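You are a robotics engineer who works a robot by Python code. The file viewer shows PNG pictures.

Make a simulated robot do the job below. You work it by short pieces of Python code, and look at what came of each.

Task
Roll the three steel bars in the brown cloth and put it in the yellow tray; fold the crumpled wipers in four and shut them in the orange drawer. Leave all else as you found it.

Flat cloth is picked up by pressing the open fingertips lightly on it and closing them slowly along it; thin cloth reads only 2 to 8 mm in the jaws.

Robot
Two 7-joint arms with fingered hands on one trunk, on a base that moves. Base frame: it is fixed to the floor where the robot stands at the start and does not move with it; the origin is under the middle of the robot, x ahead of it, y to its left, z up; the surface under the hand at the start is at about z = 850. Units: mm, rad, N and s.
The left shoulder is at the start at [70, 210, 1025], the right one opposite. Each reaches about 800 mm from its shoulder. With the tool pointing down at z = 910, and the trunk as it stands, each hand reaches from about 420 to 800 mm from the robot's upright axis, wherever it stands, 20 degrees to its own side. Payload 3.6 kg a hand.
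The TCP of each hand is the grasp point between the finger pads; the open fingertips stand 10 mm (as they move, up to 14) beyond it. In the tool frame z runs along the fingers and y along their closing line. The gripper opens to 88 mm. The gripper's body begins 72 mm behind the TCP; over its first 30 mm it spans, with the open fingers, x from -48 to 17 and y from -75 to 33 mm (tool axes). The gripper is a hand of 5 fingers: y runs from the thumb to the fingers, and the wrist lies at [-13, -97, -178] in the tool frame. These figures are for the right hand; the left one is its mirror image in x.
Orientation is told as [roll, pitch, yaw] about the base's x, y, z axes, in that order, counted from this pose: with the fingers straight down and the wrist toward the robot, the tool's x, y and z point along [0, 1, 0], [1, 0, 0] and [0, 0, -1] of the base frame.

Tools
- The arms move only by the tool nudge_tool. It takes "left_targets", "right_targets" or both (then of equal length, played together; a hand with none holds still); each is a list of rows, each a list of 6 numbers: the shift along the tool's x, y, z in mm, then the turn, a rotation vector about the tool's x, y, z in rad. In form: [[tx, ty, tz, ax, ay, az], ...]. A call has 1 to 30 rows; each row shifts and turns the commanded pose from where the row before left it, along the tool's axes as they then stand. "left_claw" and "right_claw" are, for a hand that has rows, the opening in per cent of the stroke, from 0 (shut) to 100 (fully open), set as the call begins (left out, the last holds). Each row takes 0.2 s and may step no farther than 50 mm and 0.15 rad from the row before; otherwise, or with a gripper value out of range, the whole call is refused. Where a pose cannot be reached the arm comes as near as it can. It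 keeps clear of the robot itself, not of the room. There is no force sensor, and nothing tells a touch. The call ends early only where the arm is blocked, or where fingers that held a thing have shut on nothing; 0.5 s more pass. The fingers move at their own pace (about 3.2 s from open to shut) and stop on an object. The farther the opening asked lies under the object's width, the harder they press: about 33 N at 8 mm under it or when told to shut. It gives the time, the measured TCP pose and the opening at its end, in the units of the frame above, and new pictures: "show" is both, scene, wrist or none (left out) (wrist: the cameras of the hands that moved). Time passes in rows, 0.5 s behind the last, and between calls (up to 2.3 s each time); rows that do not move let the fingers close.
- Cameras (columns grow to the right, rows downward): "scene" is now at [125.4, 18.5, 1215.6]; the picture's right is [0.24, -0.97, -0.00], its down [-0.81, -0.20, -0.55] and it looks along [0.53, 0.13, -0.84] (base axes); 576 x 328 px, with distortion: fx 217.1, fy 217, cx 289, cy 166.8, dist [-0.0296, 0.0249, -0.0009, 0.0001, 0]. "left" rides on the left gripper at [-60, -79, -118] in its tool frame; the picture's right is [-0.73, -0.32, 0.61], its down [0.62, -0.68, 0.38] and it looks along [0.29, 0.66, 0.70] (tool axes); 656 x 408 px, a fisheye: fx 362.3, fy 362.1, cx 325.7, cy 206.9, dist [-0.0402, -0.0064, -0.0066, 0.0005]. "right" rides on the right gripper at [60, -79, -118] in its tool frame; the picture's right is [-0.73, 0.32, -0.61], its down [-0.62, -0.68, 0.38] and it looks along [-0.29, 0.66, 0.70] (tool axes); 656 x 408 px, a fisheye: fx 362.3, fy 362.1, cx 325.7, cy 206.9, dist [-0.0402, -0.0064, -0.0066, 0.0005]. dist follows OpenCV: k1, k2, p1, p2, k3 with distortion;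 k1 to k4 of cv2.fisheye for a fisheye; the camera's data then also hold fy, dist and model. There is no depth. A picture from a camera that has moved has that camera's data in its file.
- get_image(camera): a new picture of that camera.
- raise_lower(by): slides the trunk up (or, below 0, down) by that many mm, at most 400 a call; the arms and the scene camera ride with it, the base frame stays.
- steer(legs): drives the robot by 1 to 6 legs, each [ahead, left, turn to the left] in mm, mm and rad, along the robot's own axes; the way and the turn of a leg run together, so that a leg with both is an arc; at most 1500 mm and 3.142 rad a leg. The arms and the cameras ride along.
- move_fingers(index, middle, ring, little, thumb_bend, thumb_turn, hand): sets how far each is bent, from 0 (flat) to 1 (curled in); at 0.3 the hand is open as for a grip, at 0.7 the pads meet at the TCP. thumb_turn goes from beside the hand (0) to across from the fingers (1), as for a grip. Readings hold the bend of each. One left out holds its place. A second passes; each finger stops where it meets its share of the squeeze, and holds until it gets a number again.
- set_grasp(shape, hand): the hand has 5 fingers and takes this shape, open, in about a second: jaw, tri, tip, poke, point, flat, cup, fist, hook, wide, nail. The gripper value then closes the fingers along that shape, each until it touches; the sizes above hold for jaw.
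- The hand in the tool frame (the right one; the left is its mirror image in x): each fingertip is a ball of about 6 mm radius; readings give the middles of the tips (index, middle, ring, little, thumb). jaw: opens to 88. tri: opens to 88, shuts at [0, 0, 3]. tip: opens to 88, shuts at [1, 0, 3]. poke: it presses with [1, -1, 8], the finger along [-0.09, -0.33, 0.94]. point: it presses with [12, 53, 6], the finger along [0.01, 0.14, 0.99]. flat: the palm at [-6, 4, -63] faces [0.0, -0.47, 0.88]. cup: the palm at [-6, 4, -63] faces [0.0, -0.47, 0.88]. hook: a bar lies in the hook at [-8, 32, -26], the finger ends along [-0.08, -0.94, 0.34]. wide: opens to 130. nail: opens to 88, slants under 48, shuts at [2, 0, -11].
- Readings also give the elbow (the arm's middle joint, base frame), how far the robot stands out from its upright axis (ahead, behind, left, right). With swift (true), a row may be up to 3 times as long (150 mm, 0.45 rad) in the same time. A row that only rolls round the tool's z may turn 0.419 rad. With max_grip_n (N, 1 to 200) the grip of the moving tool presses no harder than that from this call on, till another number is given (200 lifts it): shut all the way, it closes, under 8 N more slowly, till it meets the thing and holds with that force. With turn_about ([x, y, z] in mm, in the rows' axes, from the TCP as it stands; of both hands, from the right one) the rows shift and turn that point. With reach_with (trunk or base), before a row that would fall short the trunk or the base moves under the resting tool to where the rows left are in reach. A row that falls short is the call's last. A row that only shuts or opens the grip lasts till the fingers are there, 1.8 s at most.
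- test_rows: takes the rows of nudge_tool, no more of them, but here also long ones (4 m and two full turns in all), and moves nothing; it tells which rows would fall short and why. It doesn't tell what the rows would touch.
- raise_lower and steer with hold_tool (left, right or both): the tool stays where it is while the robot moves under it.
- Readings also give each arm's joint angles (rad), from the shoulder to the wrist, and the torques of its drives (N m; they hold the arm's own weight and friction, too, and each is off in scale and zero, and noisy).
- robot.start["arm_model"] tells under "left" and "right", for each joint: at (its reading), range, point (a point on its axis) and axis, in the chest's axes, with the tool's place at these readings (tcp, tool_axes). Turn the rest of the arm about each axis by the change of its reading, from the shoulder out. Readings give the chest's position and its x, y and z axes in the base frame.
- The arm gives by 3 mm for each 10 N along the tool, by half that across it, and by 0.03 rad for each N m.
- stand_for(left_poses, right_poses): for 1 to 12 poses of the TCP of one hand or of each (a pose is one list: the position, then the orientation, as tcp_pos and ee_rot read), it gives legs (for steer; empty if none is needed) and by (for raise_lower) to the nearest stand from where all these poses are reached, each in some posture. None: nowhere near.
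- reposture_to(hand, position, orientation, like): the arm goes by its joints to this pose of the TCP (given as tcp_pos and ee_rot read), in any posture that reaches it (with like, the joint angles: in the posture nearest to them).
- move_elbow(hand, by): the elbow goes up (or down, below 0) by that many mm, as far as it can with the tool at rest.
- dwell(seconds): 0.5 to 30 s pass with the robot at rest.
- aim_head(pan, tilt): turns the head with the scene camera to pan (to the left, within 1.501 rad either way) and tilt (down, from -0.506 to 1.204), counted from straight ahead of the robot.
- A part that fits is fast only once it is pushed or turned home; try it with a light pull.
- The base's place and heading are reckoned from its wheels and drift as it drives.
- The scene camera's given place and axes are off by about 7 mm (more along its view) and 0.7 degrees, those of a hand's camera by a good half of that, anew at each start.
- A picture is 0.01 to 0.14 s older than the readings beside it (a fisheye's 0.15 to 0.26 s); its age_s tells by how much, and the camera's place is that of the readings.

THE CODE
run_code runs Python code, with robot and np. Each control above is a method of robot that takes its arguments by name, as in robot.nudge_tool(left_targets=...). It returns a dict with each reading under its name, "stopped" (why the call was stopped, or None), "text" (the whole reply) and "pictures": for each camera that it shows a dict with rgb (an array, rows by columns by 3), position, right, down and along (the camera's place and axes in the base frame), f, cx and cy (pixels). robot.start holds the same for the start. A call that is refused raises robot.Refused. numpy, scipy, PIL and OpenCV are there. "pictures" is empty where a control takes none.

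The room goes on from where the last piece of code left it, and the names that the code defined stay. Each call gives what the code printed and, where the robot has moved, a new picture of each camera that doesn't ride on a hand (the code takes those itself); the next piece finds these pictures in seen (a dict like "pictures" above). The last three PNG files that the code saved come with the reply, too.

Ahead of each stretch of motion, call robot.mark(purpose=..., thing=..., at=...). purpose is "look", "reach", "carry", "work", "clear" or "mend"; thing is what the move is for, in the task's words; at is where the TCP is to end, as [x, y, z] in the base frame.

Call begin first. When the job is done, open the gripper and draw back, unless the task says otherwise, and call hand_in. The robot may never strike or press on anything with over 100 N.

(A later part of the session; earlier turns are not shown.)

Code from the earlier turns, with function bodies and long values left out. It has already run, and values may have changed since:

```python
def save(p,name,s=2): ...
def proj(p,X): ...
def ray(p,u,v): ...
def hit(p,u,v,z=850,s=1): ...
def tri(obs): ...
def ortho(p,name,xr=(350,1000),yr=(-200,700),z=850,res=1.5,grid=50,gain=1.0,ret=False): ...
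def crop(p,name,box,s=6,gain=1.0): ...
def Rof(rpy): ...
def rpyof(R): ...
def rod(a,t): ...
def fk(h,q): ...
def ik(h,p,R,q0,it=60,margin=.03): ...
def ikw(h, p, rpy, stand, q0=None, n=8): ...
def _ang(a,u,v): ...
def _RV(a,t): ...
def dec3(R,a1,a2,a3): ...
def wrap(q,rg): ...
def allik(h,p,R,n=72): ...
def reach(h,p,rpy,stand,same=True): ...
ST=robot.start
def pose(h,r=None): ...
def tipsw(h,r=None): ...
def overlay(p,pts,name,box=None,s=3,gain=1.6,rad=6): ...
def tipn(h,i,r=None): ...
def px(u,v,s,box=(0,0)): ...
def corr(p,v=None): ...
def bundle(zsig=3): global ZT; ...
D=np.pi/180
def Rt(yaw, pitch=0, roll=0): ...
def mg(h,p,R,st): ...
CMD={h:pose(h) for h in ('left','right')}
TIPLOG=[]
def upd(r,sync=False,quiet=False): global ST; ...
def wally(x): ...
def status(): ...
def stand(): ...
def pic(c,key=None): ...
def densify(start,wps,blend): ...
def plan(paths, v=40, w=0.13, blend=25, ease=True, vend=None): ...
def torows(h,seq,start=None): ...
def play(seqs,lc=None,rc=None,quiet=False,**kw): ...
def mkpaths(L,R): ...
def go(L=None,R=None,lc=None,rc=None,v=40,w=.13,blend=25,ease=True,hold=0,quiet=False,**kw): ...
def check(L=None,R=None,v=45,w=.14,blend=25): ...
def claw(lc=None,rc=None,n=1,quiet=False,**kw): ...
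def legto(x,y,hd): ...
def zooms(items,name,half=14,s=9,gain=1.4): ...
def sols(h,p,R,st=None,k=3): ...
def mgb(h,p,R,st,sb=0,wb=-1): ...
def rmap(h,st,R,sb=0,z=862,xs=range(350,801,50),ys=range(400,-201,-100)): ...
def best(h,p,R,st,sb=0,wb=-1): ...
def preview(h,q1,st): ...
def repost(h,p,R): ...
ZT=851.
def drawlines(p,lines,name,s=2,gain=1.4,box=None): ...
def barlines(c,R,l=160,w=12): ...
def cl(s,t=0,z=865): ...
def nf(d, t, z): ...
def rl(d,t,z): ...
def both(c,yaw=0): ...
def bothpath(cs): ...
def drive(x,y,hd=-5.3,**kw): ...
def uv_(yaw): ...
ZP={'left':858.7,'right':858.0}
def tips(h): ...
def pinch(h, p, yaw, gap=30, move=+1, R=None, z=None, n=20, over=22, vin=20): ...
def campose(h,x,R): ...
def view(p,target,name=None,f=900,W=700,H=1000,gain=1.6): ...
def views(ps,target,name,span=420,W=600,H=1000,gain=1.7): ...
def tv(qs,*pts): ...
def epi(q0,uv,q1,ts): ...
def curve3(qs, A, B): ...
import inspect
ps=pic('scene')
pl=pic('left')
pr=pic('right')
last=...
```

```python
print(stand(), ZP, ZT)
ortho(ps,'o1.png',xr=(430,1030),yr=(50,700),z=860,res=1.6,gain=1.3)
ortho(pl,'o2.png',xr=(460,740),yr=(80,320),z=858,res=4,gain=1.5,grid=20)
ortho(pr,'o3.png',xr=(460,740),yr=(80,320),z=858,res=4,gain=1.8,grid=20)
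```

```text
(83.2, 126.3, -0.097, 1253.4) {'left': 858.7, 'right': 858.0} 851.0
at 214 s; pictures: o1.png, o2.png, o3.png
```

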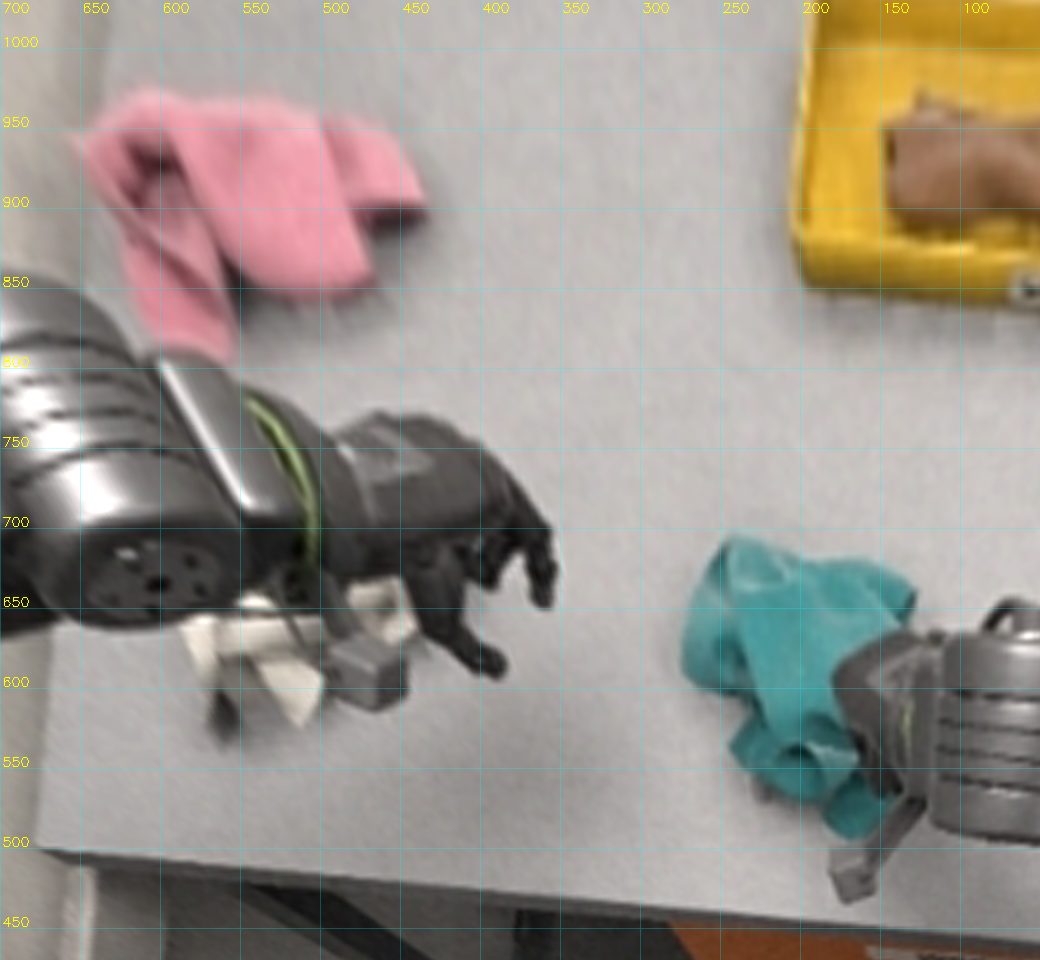

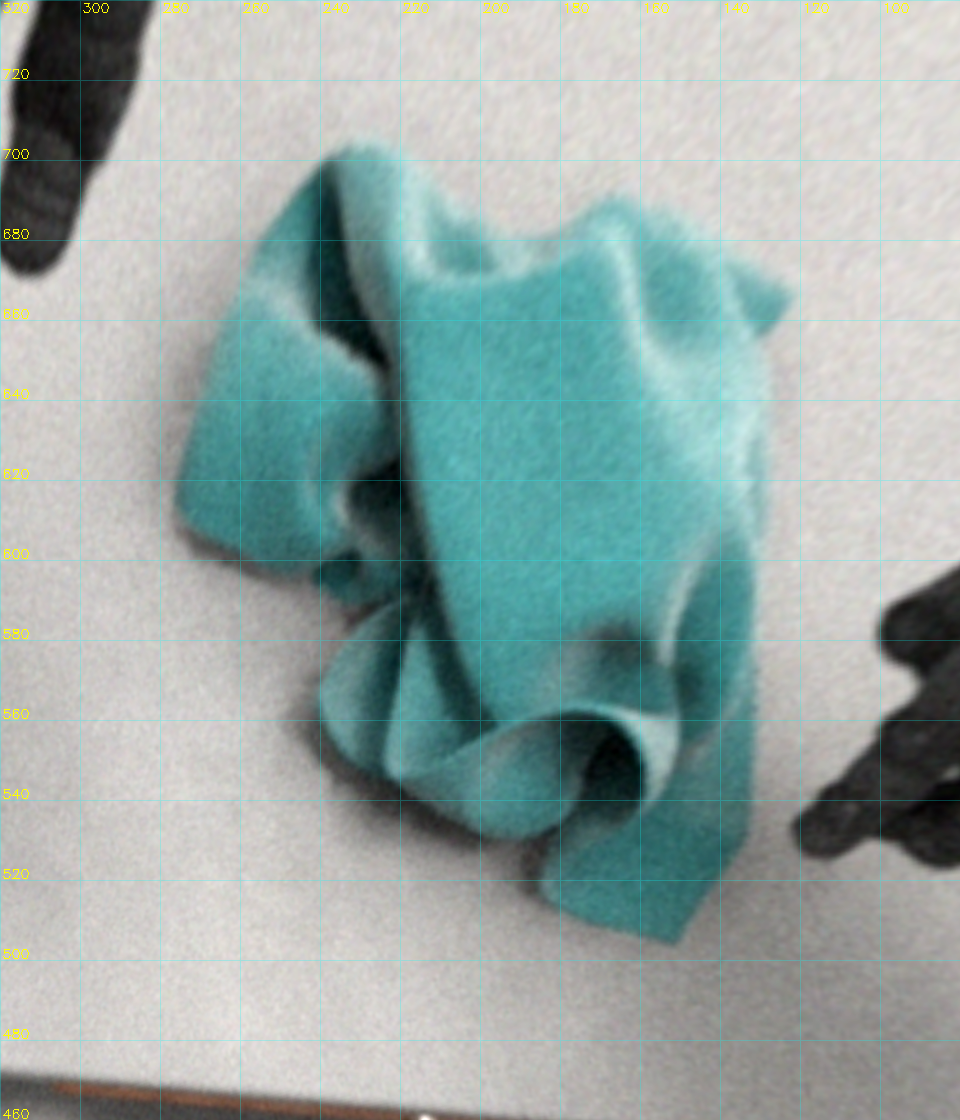

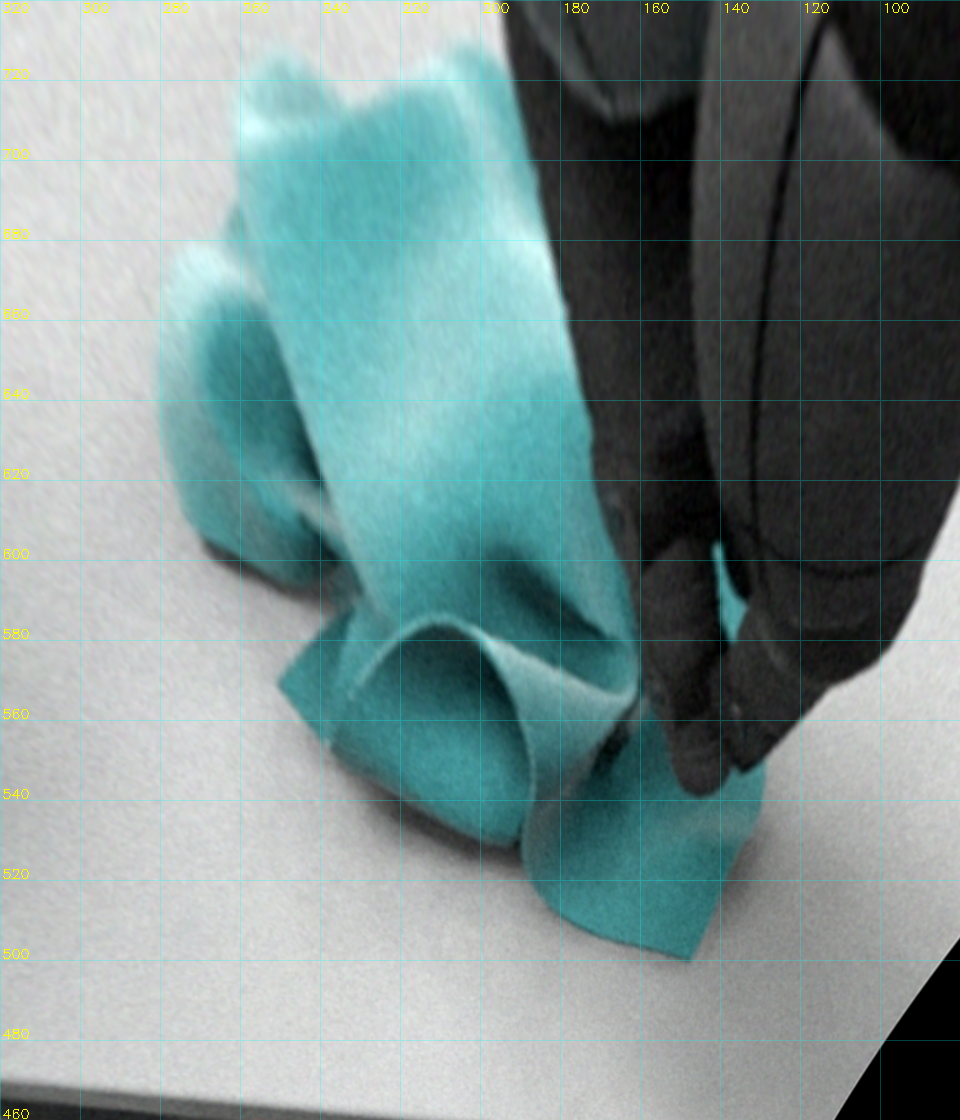

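```python
print(tri([(pl,1129,228,2),(pr,478,598,2)]), hit(pr,478,598,852.5,2), hit(pl,1129,228,852.5,2))
print('second bend', tri([(pl,1078,184,2),(pr,615,595,2)]))
print('pink reach')
for st in [(30,155,-5.3*D),(30,155,-15*D),(30,155,-25*D),(0,155,-25*D),(60,155,-15*D)]:
    for cz in (1025,1100,1170):
        print(np.round(st,2),cz,[round(mgb('left',(818,587,859),Rt(yw,pt),st+(cz,)),2) for yw,pt in ((0,0),(15,0),(-15,0),(0,15),(15,15),(0,30))])
print('middle lift')
for bx in (30,0,-30):
  for cz in (1100,1200,1280):
    st=(bx,100,-5.3*D,cz)
    print(bx,cz,'far L',[round(mgb('left',(605,90,859),Rt(-5.3-yw),st),2) for yw in (60,75,90)],'near R',[round(mgb('right',(490,100,859),Rt(-5.3+yw),st),2) for yw in (60,75,90)])
print('drawer')
for bx in (30,-30,-100,-150):
  for cz in (950,1025,1100):
    st=(bx,130,-5.3*D,cz)
    print(bx,cz,[ (round(mgb('left',(400,y,712),Rt(-5.3-75),st),2), round(mgb('right',(290,y+10,712),Rt(-5.3+75),st),2)) for y in (0,100,200)])
```

```text
(array([504.2, 146.9, 850.8]), [0.9, 0.9]) [502.38261229 147.36875533 852.5       ] [504.72374641 147.47379973 852.5       ]
second bend (array([530.1, 133. , 861.9]), [2.3, 2.3])
pink reach
[ 3.00e+01  1.55e+02 -9.00e-02] 1025 [-1, -1, -1, -1, np.float64(0.28), np.float64(0.63)]
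[ 3.00e+01  1.55e+02 -9.00e-02] 1100 [-1, -1, -1, -1, -1, np.float64(0.39)]
[ 3.00e+01  1.55e+02 -9.00e-02] 1170 [-1, -1, -1, -1, -1, -1]
[ 30.   155.    -0.26] 1025 [-1, -1, -1, np.float64(0.55), np.float64(0.74), np.float64(0.88)]
[ 30.   155.    -0.26] 1100 [-1, -1, -1, np.float64(0.4), np.float64(0.65), np.float64(0.74)]
[ 30.   155.    -0.26] 1170 [-1, -1, -1, -1, np.float64(0.34), np.float64(0.41)]
[ 30.   155.    -0.44] 1025 [-1, np.float64(0.29), -1, np.float64(0.76), np.float64(0.75), np.float64(1.0)]
[ 30.   155.    -0.44] 1100 [-1, -1, -1, np.float64(0.68), np.float64(0.85), np.float64(0.89)]
[ 30.   155.    -0.44] 1170 [-1, -1, -1, np.float64(0.4), np.float64(0.67), np.float64(0.66)]
[  0.   155.    -0.44] 1025 [-1, -1, -1, np.float64(0.28), np.float64(0.62), np.float64(0.76)]
[  0.   155.    -0.44] 1100 [-1, -1, -1, -1, np.float64(0.5), np.float64(0.6)]
[  0.   155.    -0.44] 1170 [-1, -1, -1, -1, -1, -1]
[ 60.   155.    -0.26] 1025 [np.float64(0.22), np.float64(0.54), -1, np.float64(0.82), np.float64(0.75), np.float64(1.09)]
[ 60.   155.    -0.26] 1100 [-1, np.float64(0.48), -1, np.float64(0.8), np.float64(0.89), np.float64(0.99)]
[ 60.   155.    -0.26] 1170 [-1, -1, -1, np.float64(0.61), np.float64(0.78), np.float64(0.79)]
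middle lift
30 1100 far L [np.float64(0.7), np.float64(0.64), np.float64(0.49)] near R [np.float64(0.61), np.float64(0.7), np.float64(0.71)]
30 1200 far L [np.float64(0.78), np.float64(0.72), np.float64(0.54)] near R [np.float64(0.72), np.float64(0.75), np.float64(0.73)]
30 1280 far L [np.float64(0.81), np.float64(0.75), np.float64(0.54)] near R [np.float64(0.78), np.float64(0.79), np.float64(0.75)]
0 1100 far L [np.float64(0.7), np.float64(0.61), np.float64(0.39)] near R [np.float64(0.69), np.float64(0.71), np.float64(0.66)]
0 1200 far L [np.float64(0.78), np.float64(0.66), np.float64(0.45)] near R [np.float64(0.76), np.float64(0.78), np.float64(0.73)]
0 1280 far L [np.float64(0.73), np.float64(0.63), -1] near R [np.float64(0.76), np.float64(0.74), np.float64(0.69)]
-30 1100 far L [np.float64(0.66), np.float64(0.51), np.float64(0.27)] near R [np.float64(0.72), np.float64(0.72), np.float64(0.66)]
-30 1200 far L [np.float64(0.73), np.float64(0.55), -1] near R [np.float64(0.76), np.float64(0.74), np.float64(0.68)]
-30 1280 far L [np.float64(0.59), -1, -1] near R [np.float64(0.71), np.float64(0.67), np.float64(0.61)]
drawer
30 950 [(np.float64(0.5), -1), (np.float64(0.29), -1), (np.float64(0.18), np.float64(0.16))]
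30 1025 [(np.float64(0.59), -1), (np.float64(0.37), np.float64(0.05)), (np.float64(0.27), np.float64(0.25))]
30 1100 [(np.float64(0.7), np.float64(0.16)), (np.float64(0.53), np.float64(0.23)), (np.float64(0.43), np.float64(0.41))]
-30 950 [(np.float64(0.71), np.float64(0.06)), (np.float64(0.5), np.float64(0.13)), (np.float64(0.41), np.float64(0.33))]
-30 1025 [(np.float64(0.72), np.float64(0.16)), (np.float64(0.59), np.float64(0.23)), (np.float64(0.49), np.float64(0.41))]
-30 1100 [(np.float64(0.7), np.float64(0.33)), (np.float64(0.73), np.float64(0.39)), (np.float64(0.64), np.float64(0.56))]
-100 950 [(np.float64(0.69), np.float64(0.32)), (np.float64(0.69), np.float64(0.38)), (np.float64(0.65), np.float64(0.56))]
-100 1025 [(np.float64(0.67), np.float64(0.41)), (np.float64(0.74), np.float64(0.47)), (np.float64(0.74), np.float64(0.64))]
-100 1100 [(np.float64(0.63), np.float64(0.56)), (np.float64(0.78), np.float64(0.62)), (np.float64(0.8), np.float64(0.66))]
-150 950 [(np.float64(0.61), np.float64(0.53)), (np.float64(0.69), np.float64(0.58)), (np.float64(0.62), np.float64(0.65))]
-150 1025 [(np.float64(0.59), np.float64(0.61)), (np.float64(0.74), np.float64(0.67)), (np.float64(0.68), np.float64(0.64))]
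-150 1100 [(np.float64(0.52), np.float64(0.75)), (np.float64(0.77), np.float64(0.78)), (np.float64(0.76), np.float64(0.62))]
at 214 s; pictures: none, as the robot has not moved
```

```python
def pinch(h,p,yaw,gap=30,move=+1,R=None,z=None,n=14,over=22,vin=20,pre=0):
    R=Rt(yaw) if R is None else R; p0=np.array([p[0],p[1],z or ZP[h]]); k='L' if h=='left' else 'R'; c='lc' if h=='left' else 'rc'
    go(**{k:[(p0+[0,0,over],R,vin),(p0+[0,0,8],R,10),(p0,R,4.5)],c:gap},blend=8,quiet=True)
    print('down',ST[h+'_tcp_pos'],'gap',ST[h+'_finger_gap'])
    go(**{k:[(p0+move*(gap/2-1.5)*uv_(yaw),R)],c:0},v=2.5,ease=False,max_grip_n=n,hold=1 if move else 6,quiet=True)
    print('shut',ST[h+'_tcp_pos'],ST[h+'_finger_gap'],tips(h))
A=np.array([503,147,0.]); yw=20; g=26
pc=A+(8+6+g/2)*uv_(yw)
robot.mark(purpose='mend',thing='teal wiper',at=[float(pc[0]),float(pc[1]),858])
upd(robot.set_grasp(shape='tri',hand='right'),quiet=True)
go(R=[(np.array([pc[0],pc[1],897]),Rt(yw))],rc=g,v=3,hold=4,max_grip_n=14,quiet=True)
print(ST['right_finger_gap'],tips('right'))
pinch('right',pc,yw,gap=g,over=20)
p=CMD['right'][0]
go(R=[(p+[0,0,12],None,6),(p+[0,0,45],None,15)],max_grip_n=7)
print(tips('right'))
pr=pic('right'); pl=pic('left'); save(pr,'r.png',2); save(pl,'l.png',2)
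```

```text
25.3 [[7.1, 18.0, 2.6], [-8.1, 18.8, 3.0], [-0.5, -18.7, 2.7]]
down [528.5, 155.6, 861.2] gap 26.2
shut [538.3, 159.9, 861.4] 0.0 [[6.8, -0.5, 2.1], [-6.5, -0.8, 2.6], [0.0, -5.9, 3.1]]
L [559.9 330.  975. ] rpy [ -0.1   0.  -35. ] err [-0.1  0.   0. ] 0.1 gap 29.9 elb [308.0, 603.0, 1258.0] q [ 1.76  1.3  -2.14  2.16  1.03 -0.64  0.59]
R [538.7 159.5 902.5] rpy [-0.3 -0.1 20.3] err [-0.5 -0.7 -0.5] 0.4 gap 0.0 elb [385.0, -172.0, 1093.0] q [ 1.01  0.27 -1.54  1.82  0.43 -1.3   1.16]
base [83.2, 126.3, -0.097] chest z 1253.7 out [500.0, 270.0, 570.0, 310.0] t 222.7
[[7.5, 2.1, 4.4], [-8.1, -0.5, 3.2], [-0.2, -1.5, 2.2]]
at 223 s; pictures: scene, r.png, l.png
```

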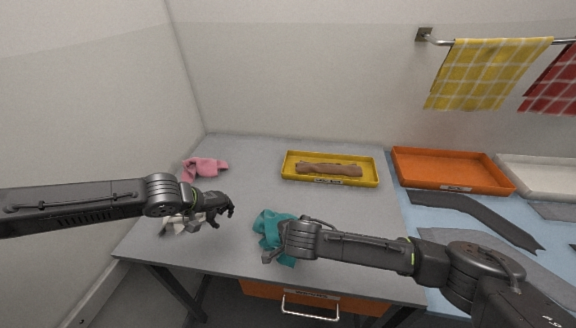

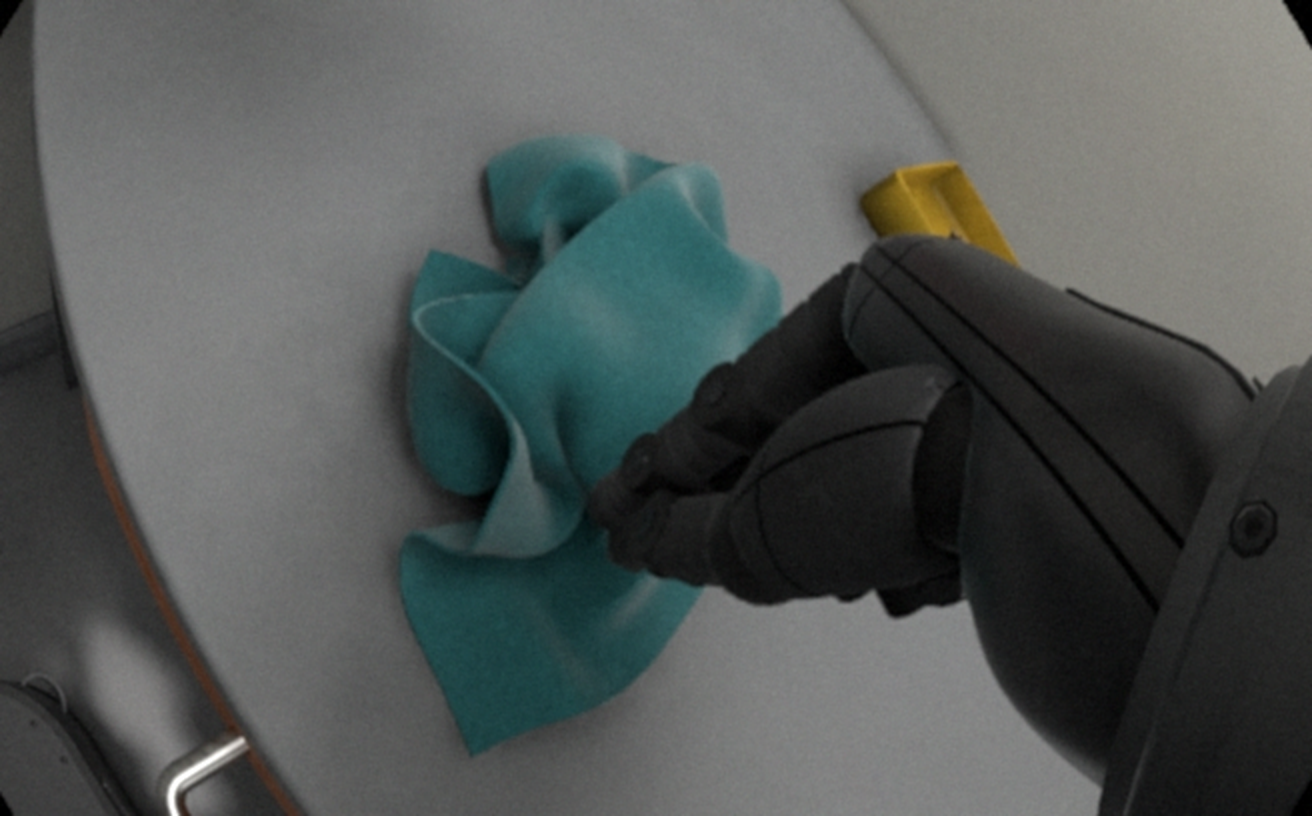

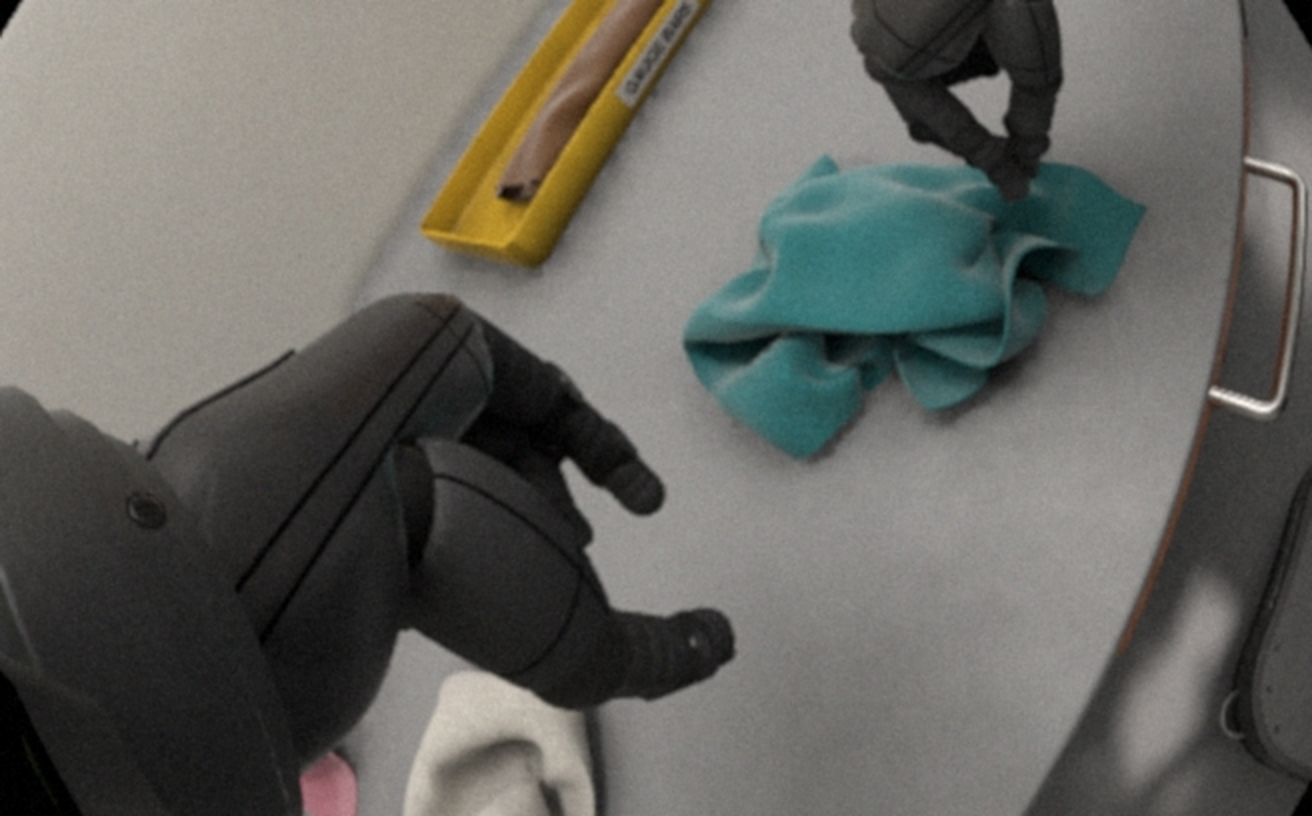

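```python
ps=pic('scene')
V=views([pl,pr,ps],(555,190,865),'v.png',span=200,W=600,H=800,gain=1.9)
```

```text
at 223 s; pictures: v.png
```

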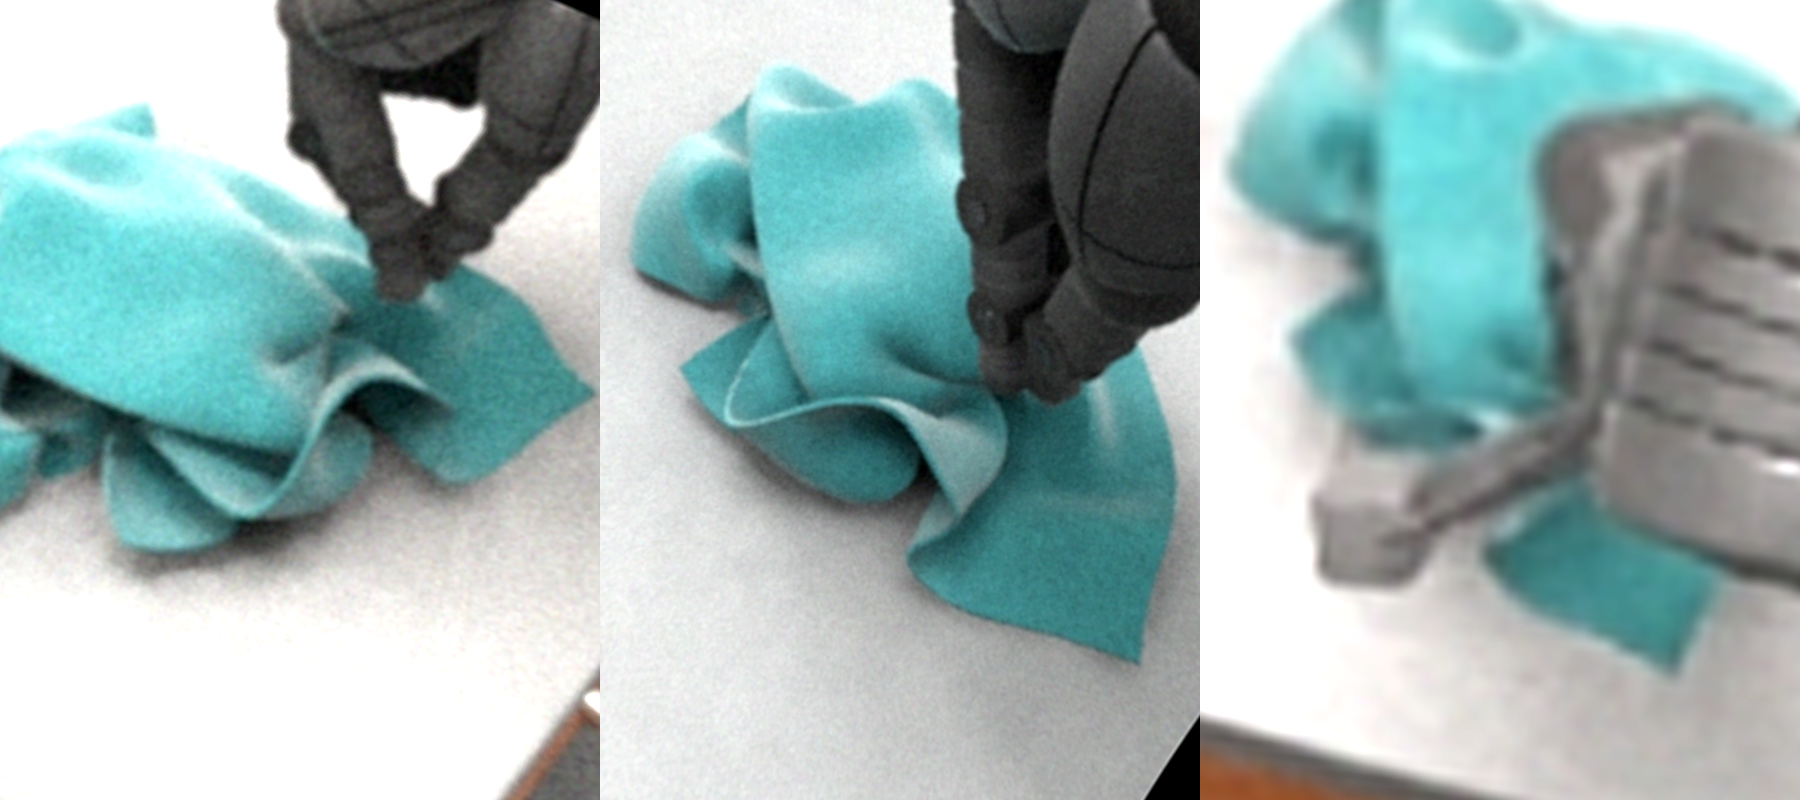

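```python
Aa=[(1140,663),(1020,630),(930,590),(908,560),(955,520),(935,470),(905,420),(860,400),(800,408),(740,425),(728,405),(745,360),(770,320)]
Bb=[(597,390),(520,450),(460,483),(430,470),(440,430),(452,410),(410,380),(370,372),(330,395),(300,460),(260,515),(225,505),(180,465),(145,430)]
print(curve3(V,Aa,Bb))
print(tv(V,(680,372),(125,540)), tv(V,(680,372),(1293,345)))
ortho(pr,'o3.png',xr=(460,660),yr=(80,280),z=852,res=4,gain=1.8,grid=20)
```

```text
[[5.188e+02 1.140e+02 7.805e+02 2.000e-01]
 [5.037e+02 1.612e+02 8.520e+02 1.300e+00]
 [4.983e+02 1.823e+02 8.843e+02 5.000e-01]
 [5.130e+02 1.868e+02 8.632e+02 0.000e+00]
 [5.217e+02 1.766e+02 8.658e+02 0.000e+00]
 [5.239e+02 1.817e+02 8.833e+02 0.000e+00]
 [5.298e+02 1.881e+02 8.923e+02 0.000e+00]
 [5.255e+02 1.963e+02 9.045e+02 0.000e+00]
 [5.140e+02 2.046e+02 9.176e+02 0.000e+00]
 [5.060e+02 2.118e+02 9.240e+02 0.000e+00]
 [5.353e+02 2.254e+02 8.882e+02 0.000e+00]
 [5.143e+02 2.116e+02 9.289e+02 0.000e+00]
 [5.731e+02 2.240e+02 8.734e+02 0.000e+00]]
(array([563.1, 246.5, 865.5]), [1.3, 1.3]) (array([555.2, 242.9, 874.1]), [0.4, 0.4])
at 223 s; pictures: o3.png
```

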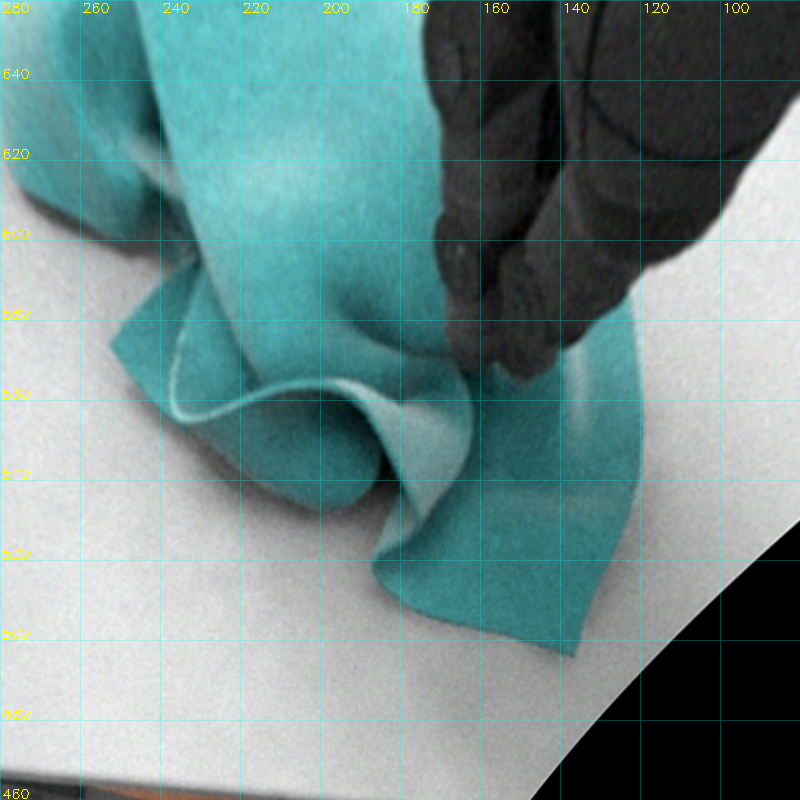

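```python
ortho(pl,'o2.png',xr=(460,680),yr=(60,260),z=854,res=4,gain=1.7,grid=20)
print(pl['position'],pr['position'])
```

```text
[ 457.75282477  325.34062207 1098.68451492] [ 445.37106967  186.14477489 1013.29585722]
at 223 s; pictures: o2.png
```

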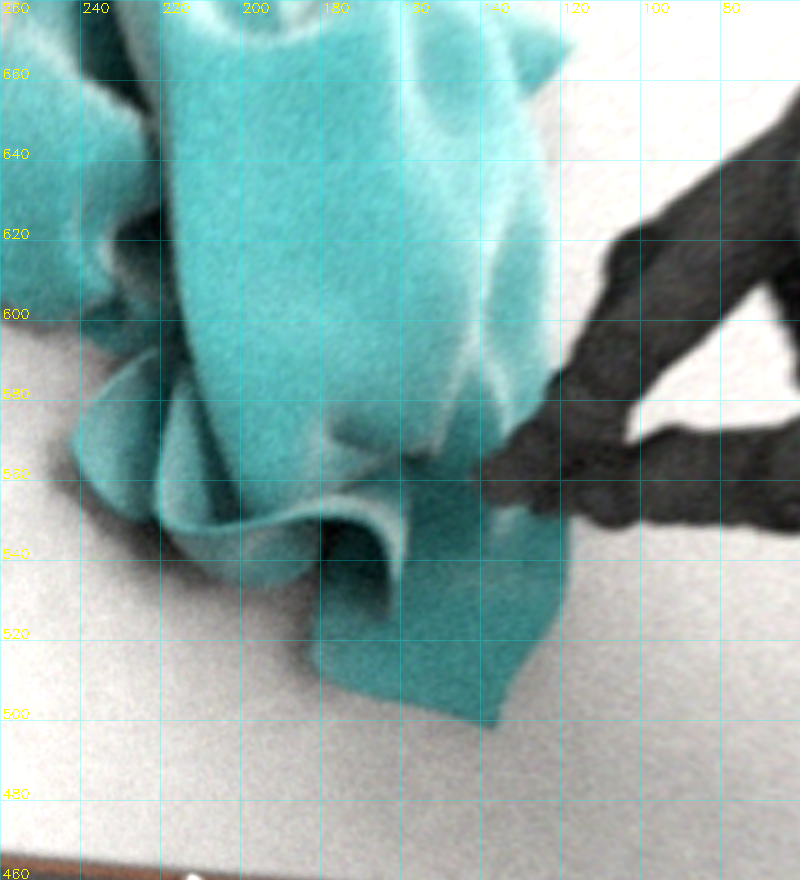

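```python
robot.mark(purpose='mend',thing='teal wiper',at=[536,141,859.5])
R=Rt(4); p0=np.array([536,141,859.3])
go(R=[(p0+[0,4,38],R,4),(p0+[0,0,14],R,7),(p0,R,4)],rc=48,blend=8,max_grip_n=8,quiet=True)
print('down',ST['right_tcp_pos'],ST['right_finger_gap'],tips('right'))
pr0=pic('right'); pl0=pic('left')
claw(rc=20,quiet=True)
print('half',ST['right_tcp_pos'],ST['right_finger_gap'],tips('right'))
pr=pic('right'); pl=pic('left')
V=views([pl0,pl],(536,141,860),'v0.png',span=160,W=800,H=800,gain=1.9)
V=views([pr0,pr],(536,141,860),'v1.png',span=160,W=800,H=800,gain=1.9)
```

```text
down [535.5, 140.4, 860.9] 48.1 [[7.0, 29.8, 3.7], [-7.0, 29.7, 3.0], [-0.6, -30.7, 2.1]]
half [535.4, 140.0, 859.4] 18.4 [[6.2, 10.8, 1.7], [-8.1, 11.1, 1.6], [1.0, -7.3, 0.2]]
at 228 s; pictures: scene, v0.png, v1.png
```

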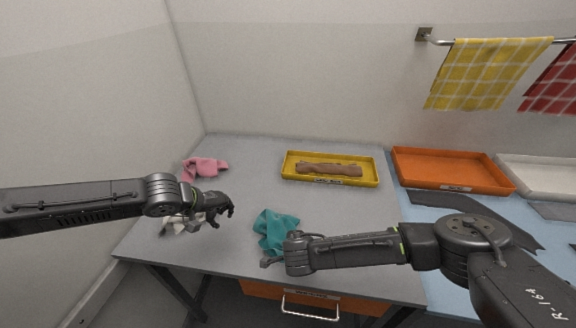

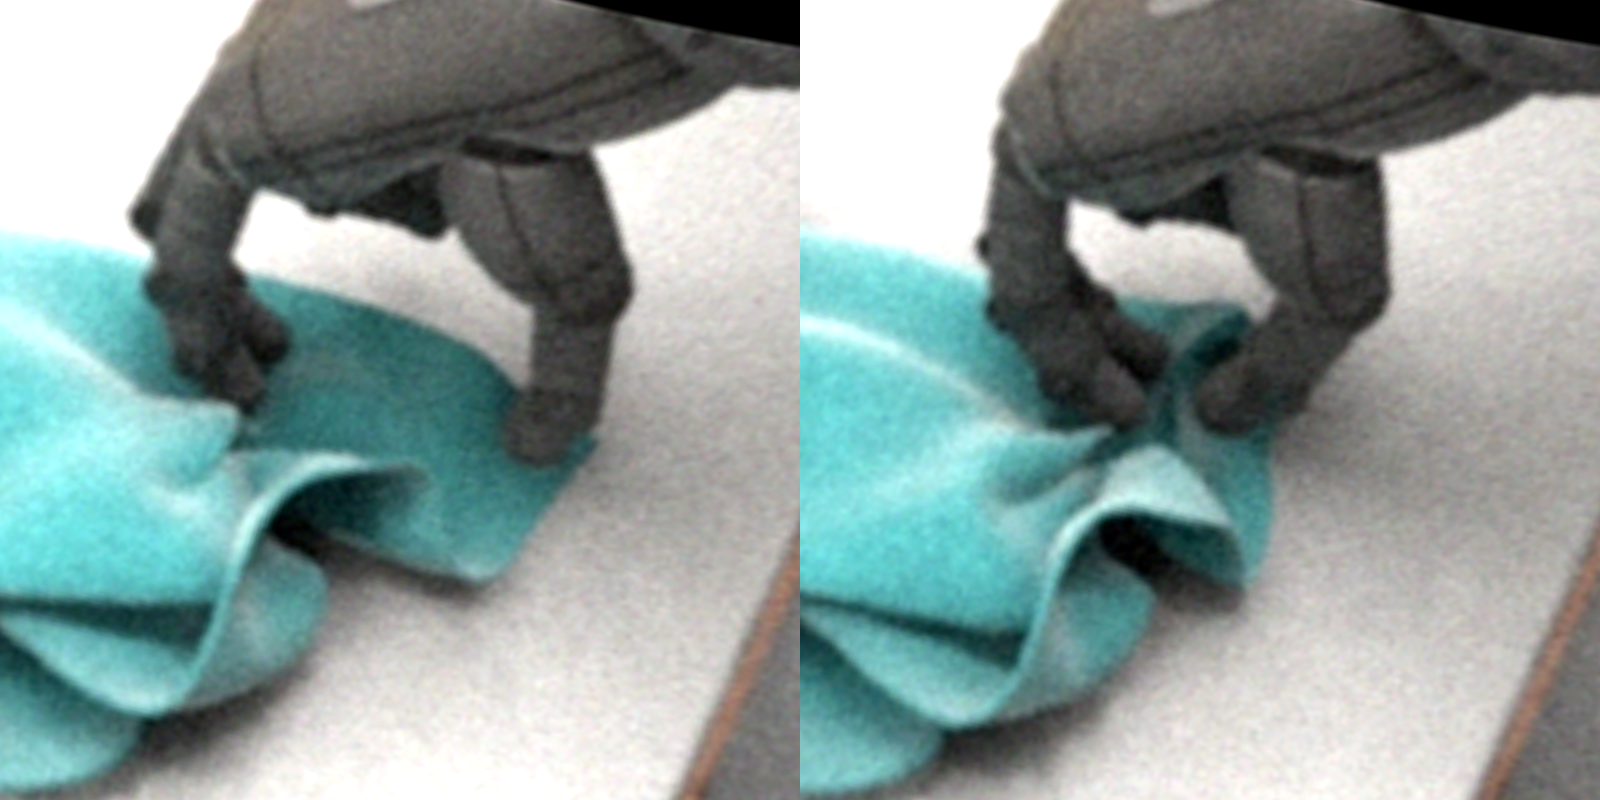

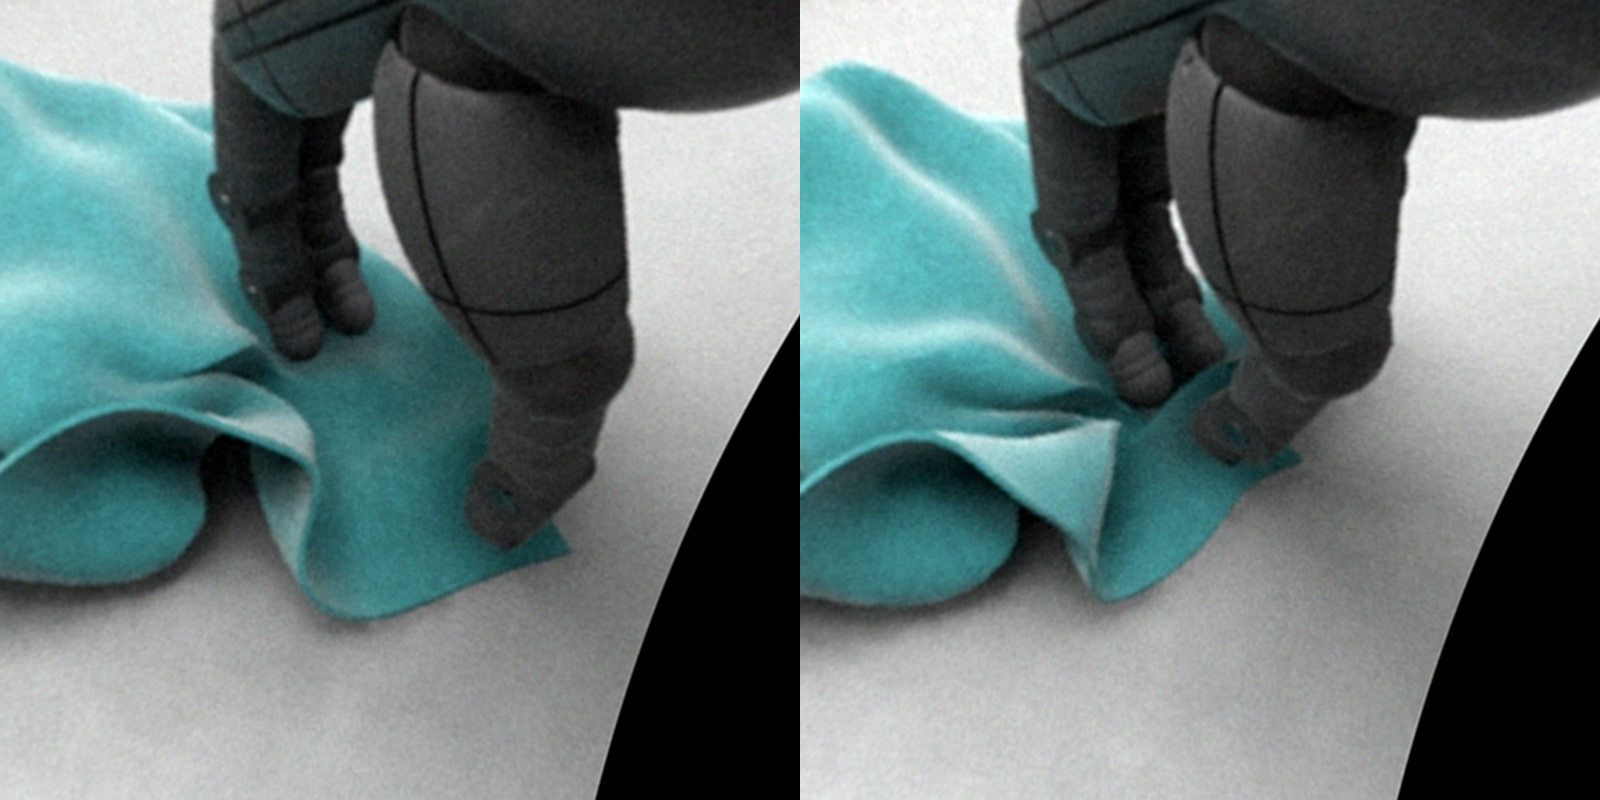

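```python
claw(rc=0,max_grip_n=7,quiet=True)
print('shut',ST['right_tcp_pos'],ST['right_finger_gap'],tips('right'))
pr0=pic('right'); pl0=pic('left')
p=CMD['right'][0]
go(R=[(p+[0,0,12],None,6),(p+[0,0,50],None,15)],quiet=True)
print('up',ST['right_tcp_pos'],ST['right_finger_gap'],tips('right'))
pr=pic('right'); pl=pic('left')
V=views([pl0,pl],(536,141,875),'v0.png',span=160,W=800,H=800,gain=1.9)
V=views([pr0,pr],(536,141,875),'v1.png',span=160,W=800,H=800,gain=1.9)
```

```text
shut [535.3, 140.0, 859.7] 12.9 [[6.6, 8.7, 1.4], [-7.7, 7.8, 1.1], [0.4, -4.9, -0.3]]
up [535.5, 139.9, 908.6] 4.4 [[7.2, 6.7, 3.7], [-6.2, 5.2, 3.1], [1.2, -6.0, 1.4]]
at 230 s; pictures: scene, v0.png, v1.png
```

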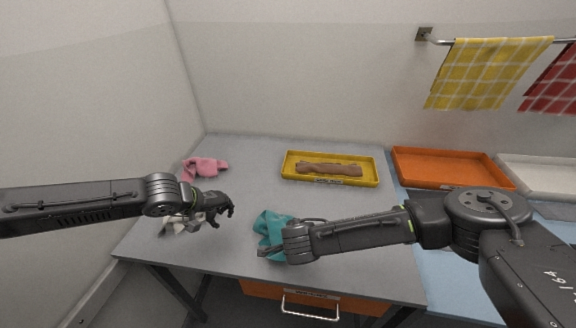

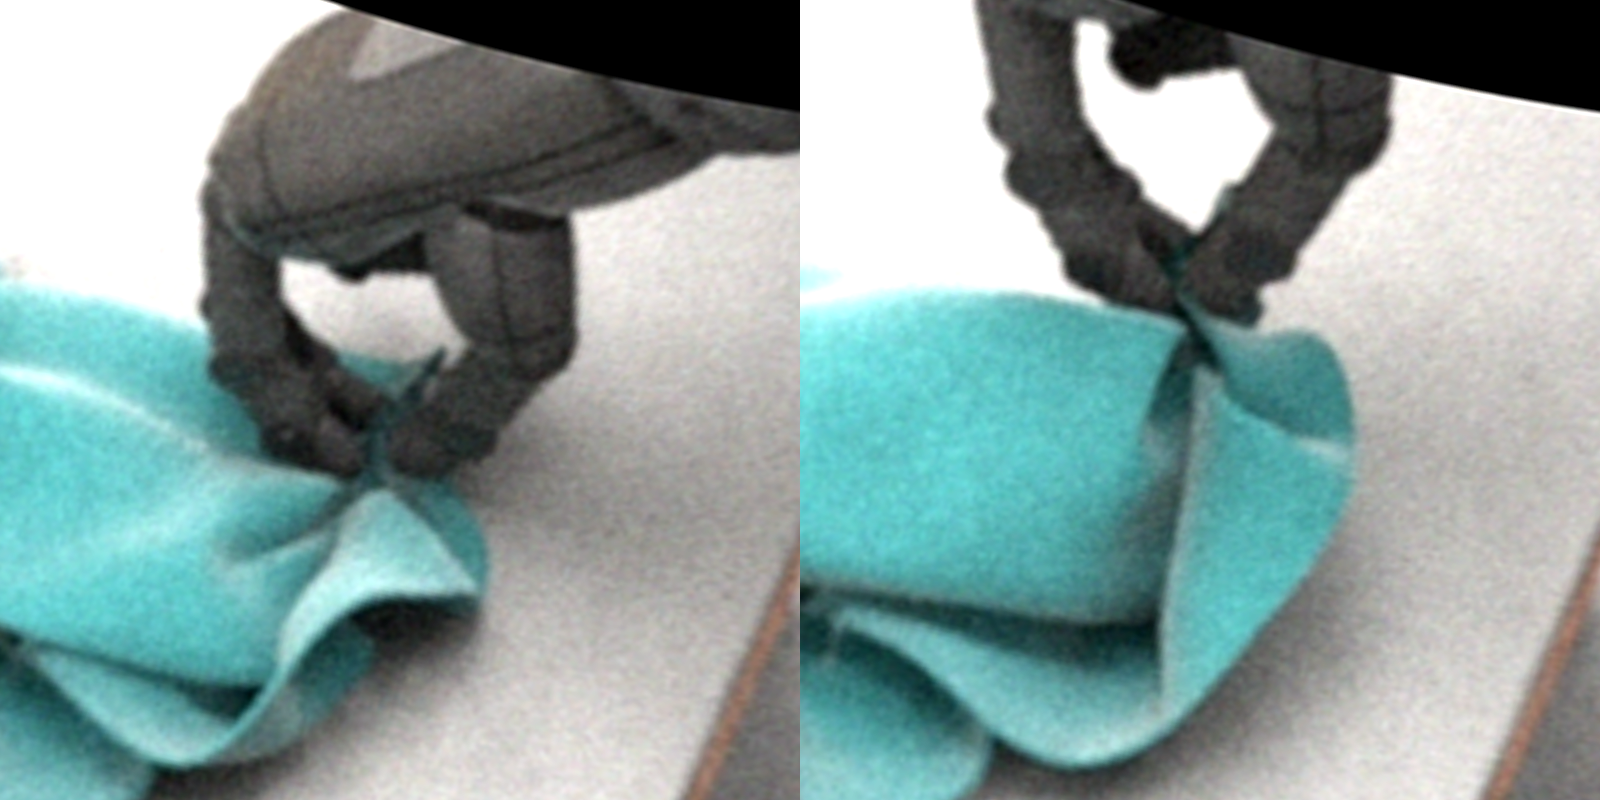

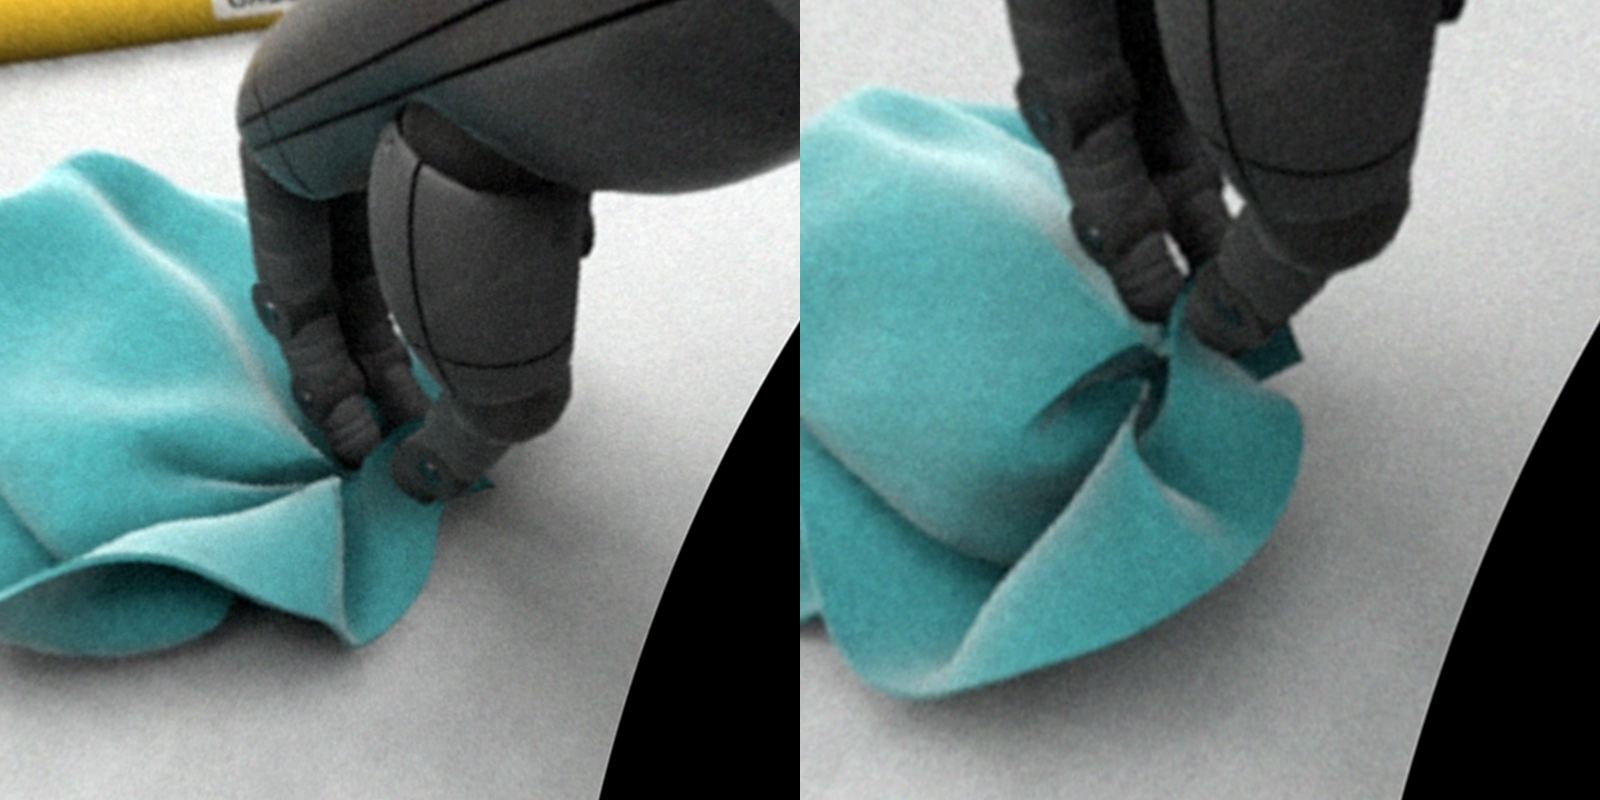

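```python
st=stand()
for cz in (1253,1330):
  s=st[:3]+(cz,)
  print(cz,'R',[((y,yw,pt),round(float(mgb('right',(570,y,1205),Rt(yw,pt),s)),2)) for y in (0,60) for yw in (0,20,40) for pt in (0,20)])
  print(cz,'L',[((y,yw,rl),round(float(mgb('left',(560,y,970),Rt(yw,0,rl),s)),2)) for y in (90,230) for yw in (-60,-30,0,30) for rl in (-45,-70)])
```

```text
1253 R [((0, 0, 0), 0.4), ((0, 0, 20), 0.26), ((0, 20, 0), 0.48), ((0, 20, 20), 0.28), ((0, 40, 0), 0.53), ((0, 40, 20), 0.39), ((60, 0, 0), 0.41), ((60, 0, 20), 0.34), ((60, 20, 0), 0.52), ((60, 20, 20), 0.32), ((60, 40, 0), 0.58), ((60, 40, 20), 0.4)]
1253 L [((90, -60, -45), 0.55), ((90, -60, -70), 0.23), ((90, -30, -45), 0.7), ((90, -30, -70), 0.76), ((90, 0, -45), 0.43), ((90, 0, -70), 0.55), ((90, 30, -45), 0.17), ((90, 30, -70), 0.42), ((230, -60, -45), 0.38), ((230, -60, -70), 0.03), ((230, -30, -45), 0.7), ((230, -30, -70), 0.52), ((230, 0, -45), 0.37), ((230, 0, -70), 0.55), ((230, 30, -45), 0.19), ((230, 30, -70), 0.3)]
1330 R [((0, 0, 0), 0.39), ((0, 0, 20), 0.22), ((0, 20, 0), 0.46), ((0, 20, 20), 0.23), ((0, 40, 0), 0.54), ((0, 40, 20), 0.35), ((60, 0, 0), 0.4), ((60, 0, 20), 0.29), ((60, 20, 0), 0.5), ((60, 20, 20), 0.28), ((60, 40, 0), 0.57), ((60, 40, 20), 0.36)]
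1330 L [((90, -60, -45), 0.55), ((90, -60, -70), 0.12), ((90, -30, -45), 0.88), ((90, -30, -70), 0.7), ((90, 0, -45), 0.61), ((90, 0, -70), 0.78), ((90, 30, -45), 0.41), ((90, 30, -70), 0.66), ((230, -60, -45), 0.38), ((230, -60, -70), -1.0), ((230, -30, -45), 0.83), ((230, -30, -70), 0.47), ((230, 0, -45), 0.56), ((230, 0, -70), 0.79), ((230, 30, -45), 0.39), ((230, 30, -70), 0.55)]
at 230 s; pictures: none, as the robot has not moved
```

```python
robot.mark(purpose='work',thing='teal wiper',at=[570,60,1205])
upd(robot.set_grasp(shape='tri',hand='left'),quiet=True)
Lw=[(np.array([555,320,980.]),Rt(-30,0,-25)),(np.array([550,280,985.]),Rt(-20,0,-60))]
Rw=[(np.array([560,135,1040.]),Rt(12),22),(np.array([570,70,1205.]),Rt(20),22)]
check(L=Lw,R=Rw)
go(L=Lw,R=Rw,lc=44,blend=60,max_grip_n=7)
print(tips('right'))
ps=pic('scene'); pl=pic('left'); pr=pic('right')
V=views([ps,pl],(570,70,1030),'v.png',span=440,W=700,H=1100,gain=1.6); save(pr,'r.png',2)
```

```text
every row is in reach
left fingertips at the last pose, as now bent (base frame): [[592.0, 258.0, 989.0], [595.0, 265.0, 976.0], [561.0, 329.0, 990.0], [564.0, 339.0, 984.0], [502.0, 296.0, 984.0]]
right fingertips at the last pose, as now bent (base frame): [[573.0, 78.0, 1201.0], [577.0, 65.0, 1201.0], [573.0, 48.0, 1259.0], [575.0, 39.0, 1263.0], [563.0, 69.0, 1203.0]]
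L [549.5 279.8 984.8] rpy [-59.7   0.  -19.9] err [-0.5 -0.2 -0.2] 0.3 gap 44.2 elb [293.0, 605.0, 1201.0] q [ 1.04  1.31 -1.58  1.84  2.83 -0.46 -0.54]
R [ 569.6   69.8 1204.9] rpy [-0.3  0.1 19.9] err [-0.4 -0.2 -0.1] 0.3 gap 2.5 elb [370.0, -247.0, 1381.0] q [ 2.06  0.53 -1.7   1.94  1.45 -1.18  1.05]
base [83.2, 126.3, -0.097] chest z 1253.6 out [530.0, 270.0, 560.0, 400.0] t 235.6
[[7.2, 6.7, 3.7], [-8.1, 6.6, 3.2], [0.5, -6.1, 1.9]]
at 236 s; pictures: scene, v.png, r.png
```

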